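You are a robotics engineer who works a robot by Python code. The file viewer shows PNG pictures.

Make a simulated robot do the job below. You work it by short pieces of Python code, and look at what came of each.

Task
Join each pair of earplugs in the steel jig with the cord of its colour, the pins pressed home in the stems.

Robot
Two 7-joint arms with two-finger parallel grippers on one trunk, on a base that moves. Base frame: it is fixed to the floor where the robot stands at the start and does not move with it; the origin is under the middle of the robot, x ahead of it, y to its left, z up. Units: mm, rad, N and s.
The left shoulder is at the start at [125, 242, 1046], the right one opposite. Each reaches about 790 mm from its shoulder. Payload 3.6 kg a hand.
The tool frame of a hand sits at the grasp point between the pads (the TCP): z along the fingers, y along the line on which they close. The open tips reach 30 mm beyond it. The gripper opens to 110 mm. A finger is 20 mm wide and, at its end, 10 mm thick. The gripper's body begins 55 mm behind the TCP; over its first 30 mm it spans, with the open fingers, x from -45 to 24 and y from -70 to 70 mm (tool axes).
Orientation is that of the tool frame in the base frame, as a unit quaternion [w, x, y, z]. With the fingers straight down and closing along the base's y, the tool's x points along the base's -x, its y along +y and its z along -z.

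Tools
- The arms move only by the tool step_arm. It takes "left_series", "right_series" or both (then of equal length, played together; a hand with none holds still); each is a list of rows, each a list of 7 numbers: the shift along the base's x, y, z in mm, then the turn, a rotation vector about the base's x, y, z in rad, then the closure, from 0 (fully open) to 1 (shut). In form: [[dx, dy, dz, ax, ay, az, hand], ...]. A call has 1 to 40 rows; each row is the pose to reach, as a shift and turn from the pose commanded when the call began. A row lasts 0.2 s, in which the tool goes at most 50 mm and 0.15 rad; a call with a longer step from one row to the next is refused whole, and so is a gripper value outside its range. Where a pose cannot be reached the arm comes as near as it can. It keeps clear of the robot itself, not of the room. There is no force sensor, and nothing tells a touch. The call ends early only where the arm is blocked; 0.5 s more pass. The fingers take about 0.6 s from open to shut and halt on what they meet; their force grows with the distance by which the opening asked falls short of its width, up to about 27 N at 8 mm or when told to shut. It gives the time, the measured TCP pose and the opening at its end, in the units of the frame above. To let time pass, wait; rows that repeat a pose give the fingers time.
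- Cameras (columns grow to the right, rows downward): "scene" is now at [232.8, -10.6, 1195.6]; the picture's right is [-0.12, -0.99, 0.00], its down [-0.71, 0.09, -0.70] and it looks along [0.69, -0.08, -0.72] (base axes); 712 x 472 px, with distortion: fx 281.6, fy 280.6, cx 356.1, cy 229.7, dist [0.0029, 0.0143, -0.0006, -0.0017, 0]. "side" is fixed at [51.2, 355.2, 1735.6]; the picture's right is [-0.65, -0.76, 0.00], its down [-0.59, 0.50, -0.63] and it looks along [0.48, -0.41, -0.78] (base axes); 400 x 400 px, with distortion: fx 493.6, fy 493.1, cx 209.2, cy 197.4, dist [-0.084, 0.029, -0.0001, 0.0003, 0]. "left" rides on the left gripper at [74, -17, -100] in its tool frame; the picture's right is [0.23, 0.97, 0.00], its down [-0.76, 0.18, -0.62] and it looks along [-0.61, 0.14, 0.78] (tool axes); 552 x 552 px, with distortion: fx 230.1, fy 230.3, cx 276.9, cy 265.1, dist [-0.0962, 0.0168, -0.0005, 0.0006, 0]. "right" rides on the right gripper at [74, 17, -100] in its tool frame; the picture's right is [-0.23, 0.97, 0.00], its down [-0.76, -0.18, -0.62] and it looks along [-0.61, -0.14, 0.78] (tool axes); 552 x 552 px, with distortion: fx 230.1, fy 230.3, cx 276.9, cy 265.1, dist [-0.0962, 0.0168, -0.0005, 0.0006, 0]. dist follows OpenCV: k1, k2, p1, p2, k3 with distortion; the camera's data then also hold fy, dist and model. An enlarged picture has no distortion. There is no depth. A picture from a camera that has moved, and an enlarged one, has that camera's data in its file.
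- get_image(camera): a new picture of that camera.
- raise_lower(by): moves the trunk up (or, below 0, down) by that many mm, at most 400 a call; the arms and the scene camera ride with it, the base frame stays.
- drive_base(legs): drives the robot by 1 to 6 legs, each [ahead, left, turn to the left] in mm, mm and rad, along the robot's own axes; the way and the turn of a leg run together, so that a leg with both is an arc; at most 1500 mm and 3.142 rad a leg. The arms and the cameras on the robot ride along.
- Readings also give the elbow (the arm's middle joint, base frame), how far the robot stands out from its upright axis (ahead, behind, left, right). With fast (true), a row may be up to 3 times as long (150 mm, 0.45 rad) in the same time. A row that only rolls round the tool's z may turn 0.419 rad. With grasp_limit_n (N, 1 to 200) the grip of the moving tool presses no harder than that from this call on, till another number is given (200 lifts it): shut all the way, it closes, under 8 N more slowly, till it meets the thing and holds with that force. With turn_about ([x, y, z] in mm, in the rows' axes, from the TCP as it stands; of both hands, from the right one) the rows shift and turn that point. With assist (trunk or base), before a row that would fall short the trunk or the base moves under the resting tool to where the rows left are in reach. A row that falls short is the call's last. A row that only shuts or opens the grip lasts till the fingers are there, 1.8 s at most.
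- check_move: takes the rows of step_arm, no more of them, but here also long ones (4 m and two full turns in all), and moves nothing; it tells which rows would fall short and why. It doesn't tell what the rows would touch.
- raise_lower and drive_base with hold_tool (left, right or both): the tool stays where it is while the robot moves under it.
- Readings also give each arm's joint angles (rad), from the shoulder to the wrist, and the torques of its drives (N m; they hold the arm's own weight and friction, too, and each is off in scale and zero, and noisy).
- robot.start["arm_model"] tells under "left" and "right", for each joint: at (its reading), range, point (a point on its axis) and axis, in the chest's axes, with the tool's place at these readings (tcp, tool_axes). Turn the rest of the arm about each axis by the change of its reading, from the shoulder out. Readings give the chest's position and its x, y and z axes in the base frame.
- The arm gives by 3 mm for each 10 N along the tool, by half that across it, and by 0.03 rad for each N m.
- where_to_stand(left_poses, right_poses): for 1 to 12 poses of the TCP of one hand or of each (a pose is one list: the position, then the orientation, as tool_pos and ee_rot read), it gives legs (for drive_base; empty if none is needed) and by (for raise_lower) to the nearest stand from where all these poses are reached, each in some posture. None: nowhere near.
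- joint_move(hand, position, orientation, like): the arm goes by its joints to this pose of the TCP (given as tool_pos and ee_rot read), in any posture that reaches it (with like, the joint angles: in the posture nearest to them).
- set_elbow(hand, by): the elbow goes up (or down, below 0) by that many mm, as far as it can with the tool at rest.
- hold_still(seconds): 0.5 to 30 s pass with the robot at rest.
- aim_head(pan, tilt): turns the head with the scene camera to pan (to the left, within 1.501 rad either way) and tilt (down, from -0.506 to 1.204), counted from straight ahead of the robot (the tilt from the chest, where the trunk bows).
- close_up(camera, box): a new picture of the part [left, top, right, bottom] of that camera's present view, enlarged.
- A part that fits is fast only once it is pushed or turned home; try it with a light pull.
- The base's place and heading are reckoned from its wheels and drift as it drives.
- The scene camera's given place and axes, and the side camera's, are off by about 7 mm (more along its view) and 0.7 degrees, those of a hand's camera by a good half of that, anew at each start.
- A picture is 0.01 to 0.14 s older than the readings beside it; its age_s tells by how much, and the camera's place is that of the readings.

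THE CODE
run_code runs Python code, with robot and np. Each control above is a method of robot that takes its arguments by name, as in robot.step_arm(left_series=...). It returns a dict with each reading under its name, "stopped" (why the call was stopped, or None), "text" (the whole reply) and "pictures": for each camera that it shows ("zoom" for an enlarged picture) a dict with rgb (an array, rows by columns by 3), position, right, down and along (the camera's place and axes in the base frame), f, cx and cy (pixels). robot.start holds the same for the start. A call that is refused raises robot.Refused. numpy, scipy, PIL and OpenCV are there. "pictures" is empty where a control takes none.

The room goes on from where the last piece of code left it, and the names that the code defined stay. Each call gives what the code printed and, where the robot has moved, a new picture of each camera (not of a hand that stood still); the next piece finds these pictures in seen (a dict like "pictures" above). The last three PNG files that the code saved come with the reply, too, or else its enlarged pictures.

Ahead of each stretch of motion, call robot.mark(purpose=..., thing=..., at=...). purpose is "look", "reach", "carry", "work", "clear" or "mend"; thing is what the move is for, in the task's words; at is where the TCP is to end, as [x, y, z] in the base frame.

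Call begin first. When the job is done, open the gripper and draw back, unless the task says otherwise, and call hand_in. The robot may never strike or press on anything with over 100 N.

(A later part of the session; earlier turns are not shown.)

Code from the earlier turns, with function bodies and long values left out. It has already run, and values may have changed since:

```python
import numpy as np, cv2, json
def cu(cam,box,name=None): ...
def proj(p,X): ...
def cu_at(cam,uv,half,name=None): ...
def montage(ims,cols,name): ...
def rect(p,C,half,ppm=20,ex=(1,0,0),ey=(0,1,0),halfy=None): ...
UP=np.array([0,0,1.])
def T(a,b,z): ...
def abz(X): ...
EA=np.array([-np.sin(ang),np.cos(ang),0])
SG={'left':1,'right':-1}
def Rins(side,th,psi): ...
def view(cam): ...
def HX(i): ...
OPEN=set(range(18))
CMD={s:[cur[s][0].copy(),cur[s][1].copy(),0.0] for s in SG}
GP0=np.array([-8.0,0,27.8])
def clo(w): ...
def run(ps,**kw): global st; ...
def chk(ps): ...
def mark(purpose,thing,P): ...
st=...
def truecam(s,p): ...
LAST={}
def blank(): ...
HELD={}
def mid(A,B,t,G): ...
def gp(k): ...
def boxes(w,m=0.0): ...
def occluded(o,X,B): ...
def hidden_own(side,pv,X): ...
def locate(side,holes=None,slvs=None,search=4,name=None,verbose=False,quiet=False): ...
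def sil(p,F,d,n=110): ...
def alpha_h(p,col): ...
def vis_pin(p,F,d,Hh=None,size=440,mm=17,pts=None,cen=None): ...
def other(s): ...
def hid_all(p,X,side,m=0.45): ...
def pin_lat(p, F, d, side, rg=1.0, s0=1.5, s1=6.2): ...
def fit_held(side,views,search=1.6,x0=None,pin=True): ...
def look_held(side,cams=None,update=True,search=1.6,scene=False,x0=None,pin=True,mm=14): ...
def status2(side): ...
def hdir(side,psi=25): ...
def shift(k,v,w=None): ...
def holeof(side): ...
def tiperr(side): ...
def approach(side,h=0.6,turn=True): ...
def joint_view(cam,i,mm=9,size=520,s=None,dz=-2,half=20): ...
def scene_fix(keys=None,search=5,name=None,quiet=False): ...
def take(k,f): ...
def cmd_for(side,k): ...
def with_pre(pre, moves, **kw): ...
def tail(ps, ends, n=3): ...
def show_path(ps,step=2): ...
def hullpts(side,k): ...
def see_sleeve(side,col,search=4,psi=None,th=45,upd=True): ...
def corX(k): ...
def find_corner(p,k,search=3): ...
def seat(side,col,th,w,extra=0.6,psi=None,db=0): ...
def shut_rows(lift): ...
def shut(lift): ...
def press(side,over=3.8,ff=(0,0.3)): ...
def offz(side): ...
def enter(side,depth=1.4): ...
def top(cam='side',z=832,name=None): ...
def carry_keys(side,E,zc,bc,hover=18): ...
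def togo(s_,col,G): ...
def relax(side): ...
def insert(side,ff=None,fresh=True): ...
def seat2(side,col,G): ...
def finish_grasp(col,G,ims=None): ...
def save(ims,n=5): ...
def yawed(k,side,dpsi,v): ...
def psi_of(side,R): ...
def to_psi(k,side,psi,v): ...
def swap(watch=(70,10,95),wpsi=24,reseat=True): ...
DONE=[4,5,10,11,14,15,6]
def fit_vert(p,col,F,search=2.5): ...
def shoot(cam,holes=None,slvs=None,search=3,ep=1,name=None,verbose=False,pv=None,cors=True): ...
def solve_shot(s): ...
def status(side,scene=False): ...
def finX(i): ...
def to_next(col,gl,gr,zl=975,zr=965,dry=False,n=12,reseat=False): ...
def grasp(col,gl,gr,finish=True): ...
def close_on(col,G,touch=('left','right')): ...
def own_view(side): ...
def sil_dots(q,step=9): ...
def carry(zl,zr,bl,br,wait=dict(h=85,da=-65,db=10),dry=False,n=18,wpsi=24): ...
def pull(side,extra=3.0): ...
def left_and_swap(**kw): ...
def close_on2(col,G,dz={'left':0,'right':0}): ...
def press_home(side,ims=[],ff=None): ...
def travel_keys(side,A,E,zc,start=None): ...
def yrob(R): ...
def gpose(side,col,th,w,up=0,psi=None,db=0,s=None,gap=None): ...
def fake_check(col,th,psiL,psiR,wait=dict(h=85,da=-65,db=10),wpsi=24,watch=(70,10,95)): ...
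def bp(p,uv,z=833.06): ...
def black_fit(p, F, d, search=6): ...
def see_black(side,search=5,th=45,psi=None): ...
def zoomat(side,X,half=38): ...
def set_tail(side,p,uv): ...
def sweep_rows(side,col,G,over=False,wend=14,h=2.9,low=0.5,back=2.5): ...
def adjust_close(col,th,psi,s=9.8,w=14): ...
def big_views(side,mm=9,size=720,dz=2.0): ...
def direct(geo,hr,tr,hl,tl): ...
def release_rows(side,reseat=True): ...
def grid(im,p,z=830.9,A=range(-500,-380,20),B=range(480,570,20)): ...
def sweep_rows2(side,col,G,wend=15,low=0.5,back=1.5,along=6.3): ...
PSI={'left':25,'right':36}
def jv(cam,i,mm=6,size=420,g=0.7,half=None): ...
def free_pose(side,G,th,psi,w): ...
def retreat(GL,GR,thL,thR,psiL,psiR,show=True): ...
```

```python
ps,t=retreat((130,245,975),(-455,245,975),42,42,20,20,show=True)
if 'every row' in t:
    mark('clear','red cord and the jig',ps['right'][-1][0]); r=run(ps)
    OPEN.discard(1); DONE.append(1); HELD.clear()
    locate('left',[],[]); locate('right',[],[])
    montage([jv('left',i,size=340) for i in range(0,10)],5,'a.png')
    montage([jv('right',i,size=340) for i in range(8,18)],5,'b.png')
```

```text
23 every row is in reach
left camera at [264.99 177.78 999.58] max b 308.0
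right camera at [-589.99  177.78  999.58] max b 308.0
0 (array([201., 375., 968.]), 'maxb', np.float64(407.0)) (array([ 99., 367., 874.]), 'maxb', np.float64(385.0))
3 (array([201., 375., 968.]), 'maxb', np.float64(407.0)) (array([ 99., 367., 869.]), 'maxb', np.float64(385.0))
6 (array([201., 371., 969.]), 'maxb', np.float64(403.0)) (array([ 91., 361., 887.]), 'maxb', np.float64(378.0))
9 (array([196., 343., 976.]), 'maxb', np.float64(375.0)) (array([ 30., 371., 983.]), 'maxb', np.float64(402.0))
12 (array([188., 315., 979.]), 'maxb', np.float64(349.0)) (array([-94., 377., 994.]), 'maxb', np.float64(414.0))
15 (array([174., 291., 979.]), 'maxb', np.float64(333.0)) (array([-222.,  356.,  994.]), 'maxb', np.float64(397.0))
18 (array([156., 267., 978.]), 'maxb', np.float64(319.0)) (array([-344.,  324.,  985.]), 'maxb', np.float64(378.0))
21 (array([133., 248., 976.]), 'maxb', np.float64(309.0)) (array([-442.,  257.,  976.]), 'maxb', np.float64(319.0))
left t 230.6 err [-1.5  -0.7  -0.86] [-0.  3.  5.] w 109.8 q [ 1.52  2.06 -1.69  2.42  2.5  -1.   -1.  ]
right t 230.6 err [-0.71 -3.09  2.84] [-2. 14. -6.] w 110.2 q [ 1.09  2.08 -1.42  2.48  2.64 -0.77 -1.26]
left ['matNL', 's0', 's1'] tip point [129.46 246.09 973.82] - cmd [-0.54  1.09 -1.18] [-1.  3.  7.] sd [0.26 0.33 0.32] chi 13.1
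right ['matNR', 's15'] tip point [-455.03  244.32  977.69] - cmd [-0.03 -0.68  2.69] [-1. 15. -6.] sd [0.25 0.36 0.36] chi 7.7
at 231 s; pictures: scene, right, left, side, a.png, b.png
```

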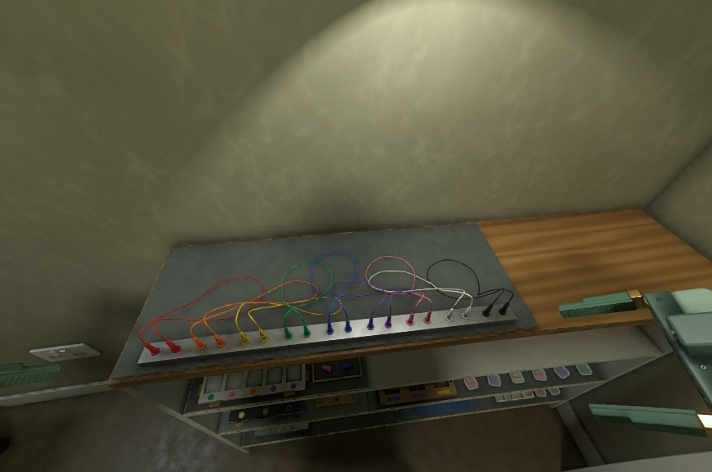

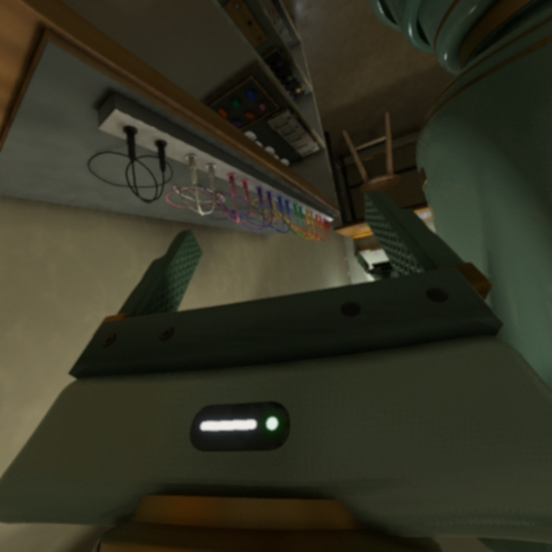

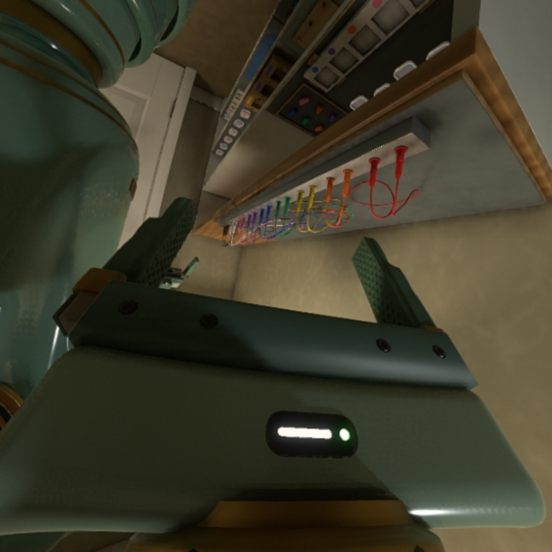

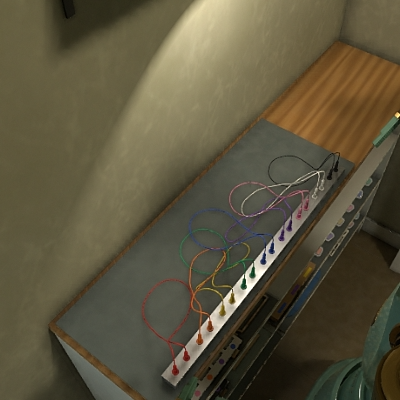

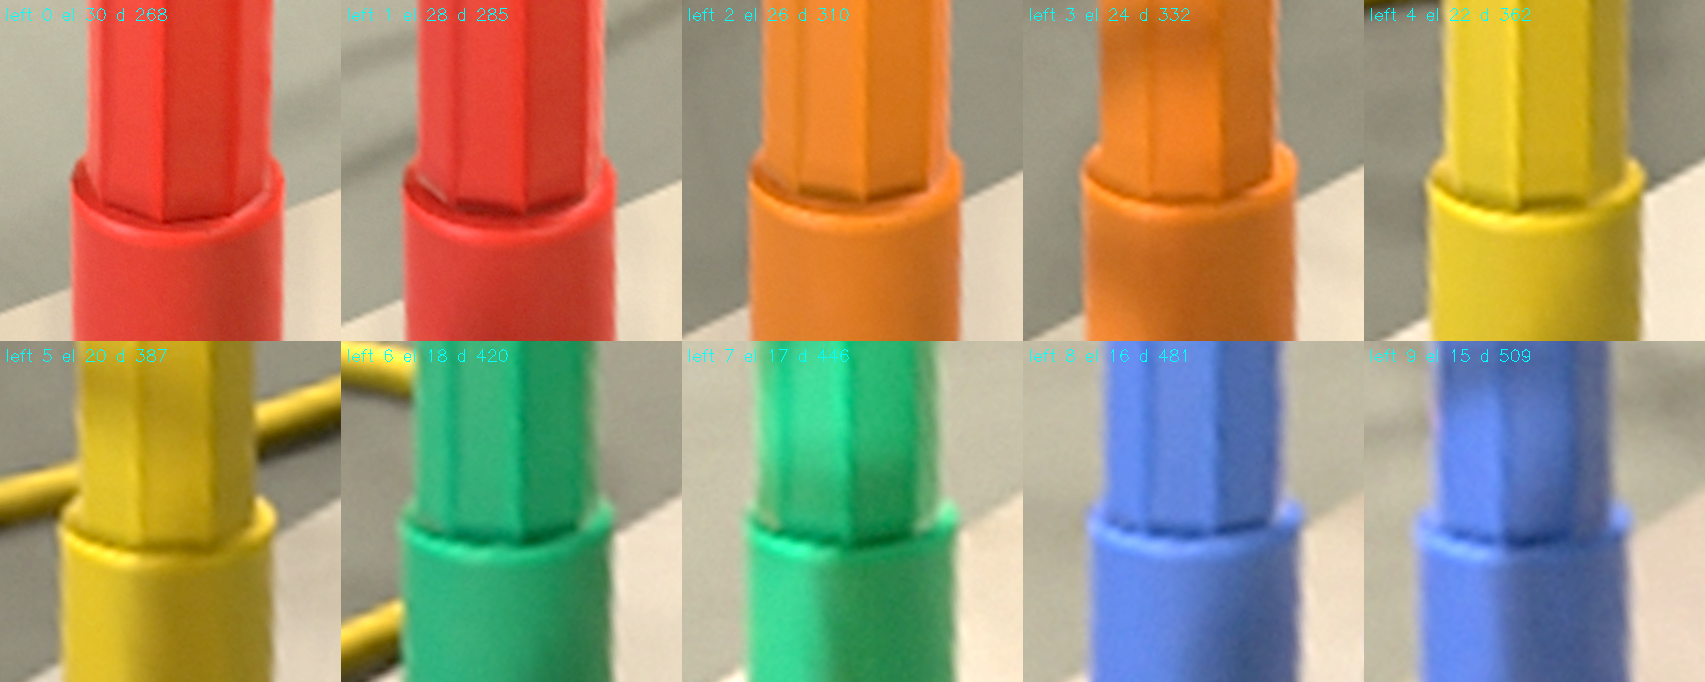

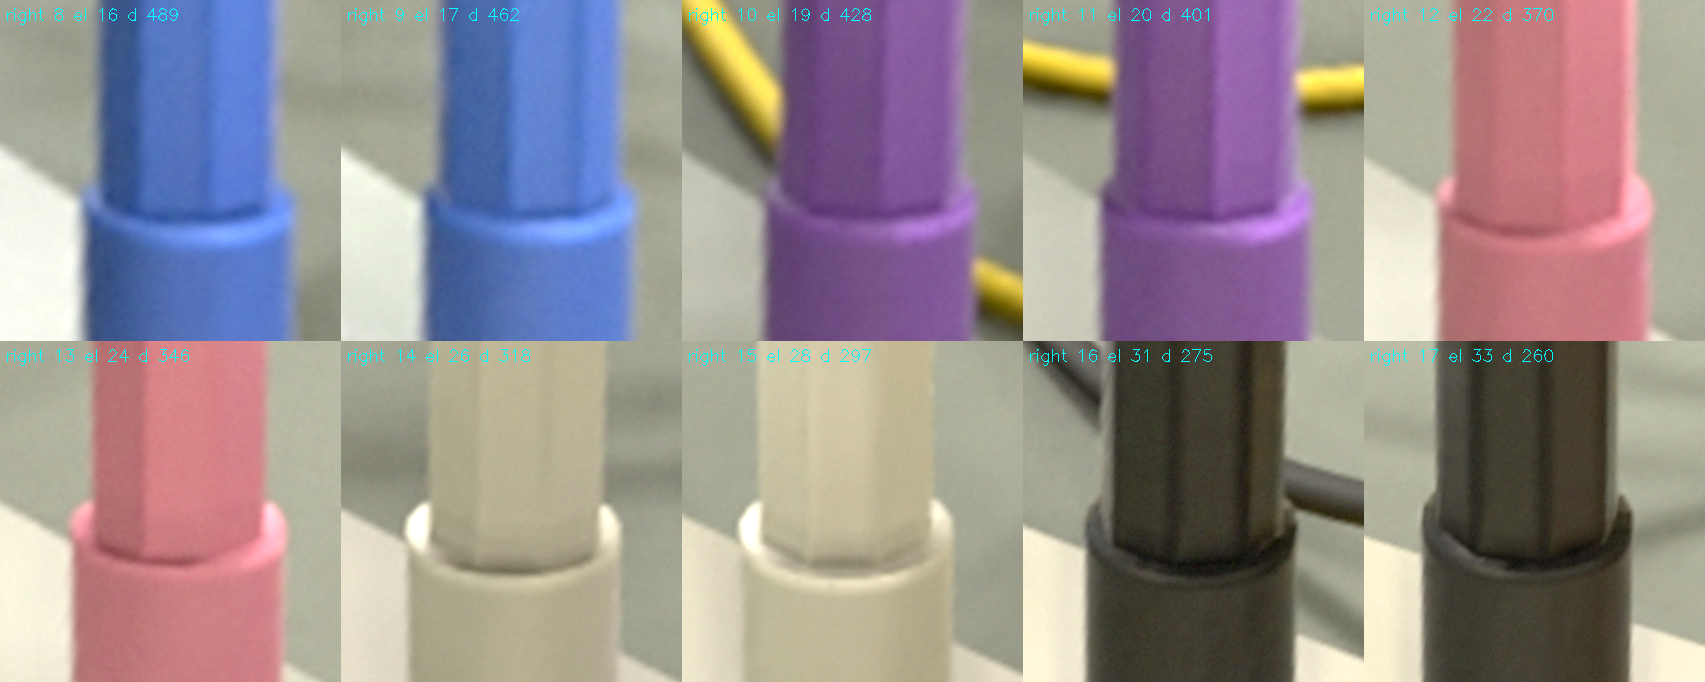

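```python
a=cu('scene',[120,215,350,367]); b=cu('scene',[310,205,540,357])
montage([a['rgb'],b['rgb']],2,'a.png')
s=solve_shot(shoot('scene',holes=[],slvs=[],search=3,pv=view('scene'))); print(s['used'],s['dx'][:3],round(s['chi'],1))
pv=truecam(s,s['pv']); im=[]
for i in (0,8,17):
    p=truecam(s,cu_at('scene',proj(pv,HX(i)),22)); im.append(vis_pin(p,None,None,HX(i),size=400,mm=22,cen=HX(i)))
montage(im,3,'b.png'); print(st['left_width'],st['right_width'])
```

```text
['matFL', 'matFR', 'matNR', 'matNL'] [-0.05 -0.05 -0.11] 2.1
109.8 110.2
at 231 s; pictures: a.png, b.png
```

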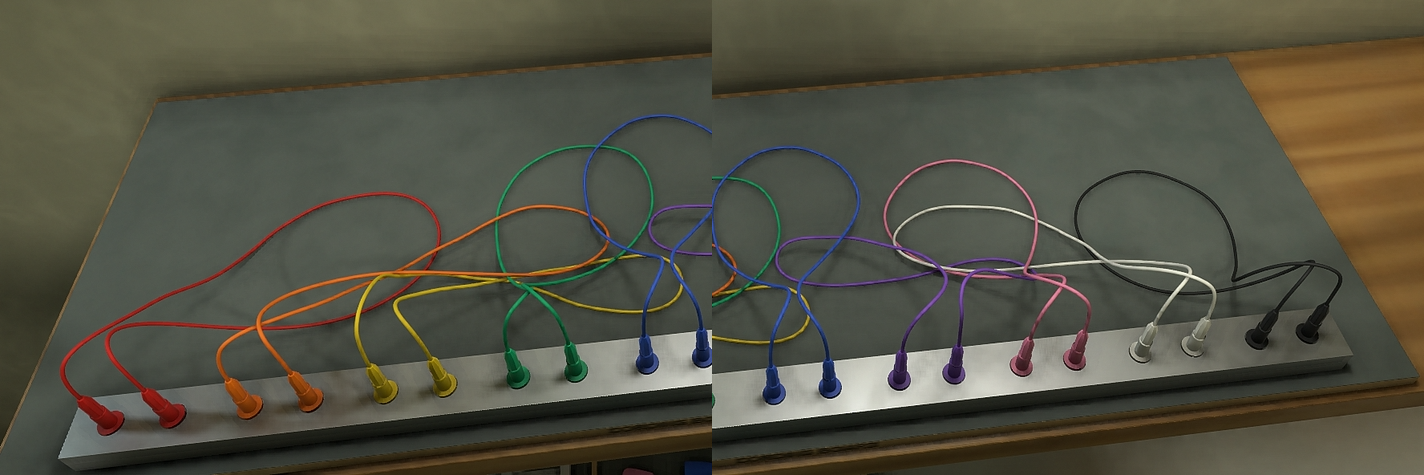

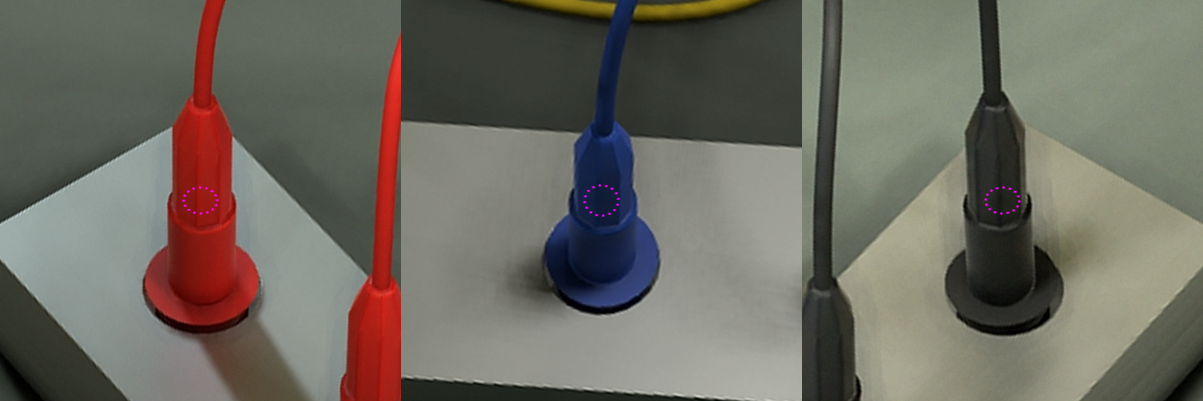

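Request:
hand_in()

```text
Handed in.
```

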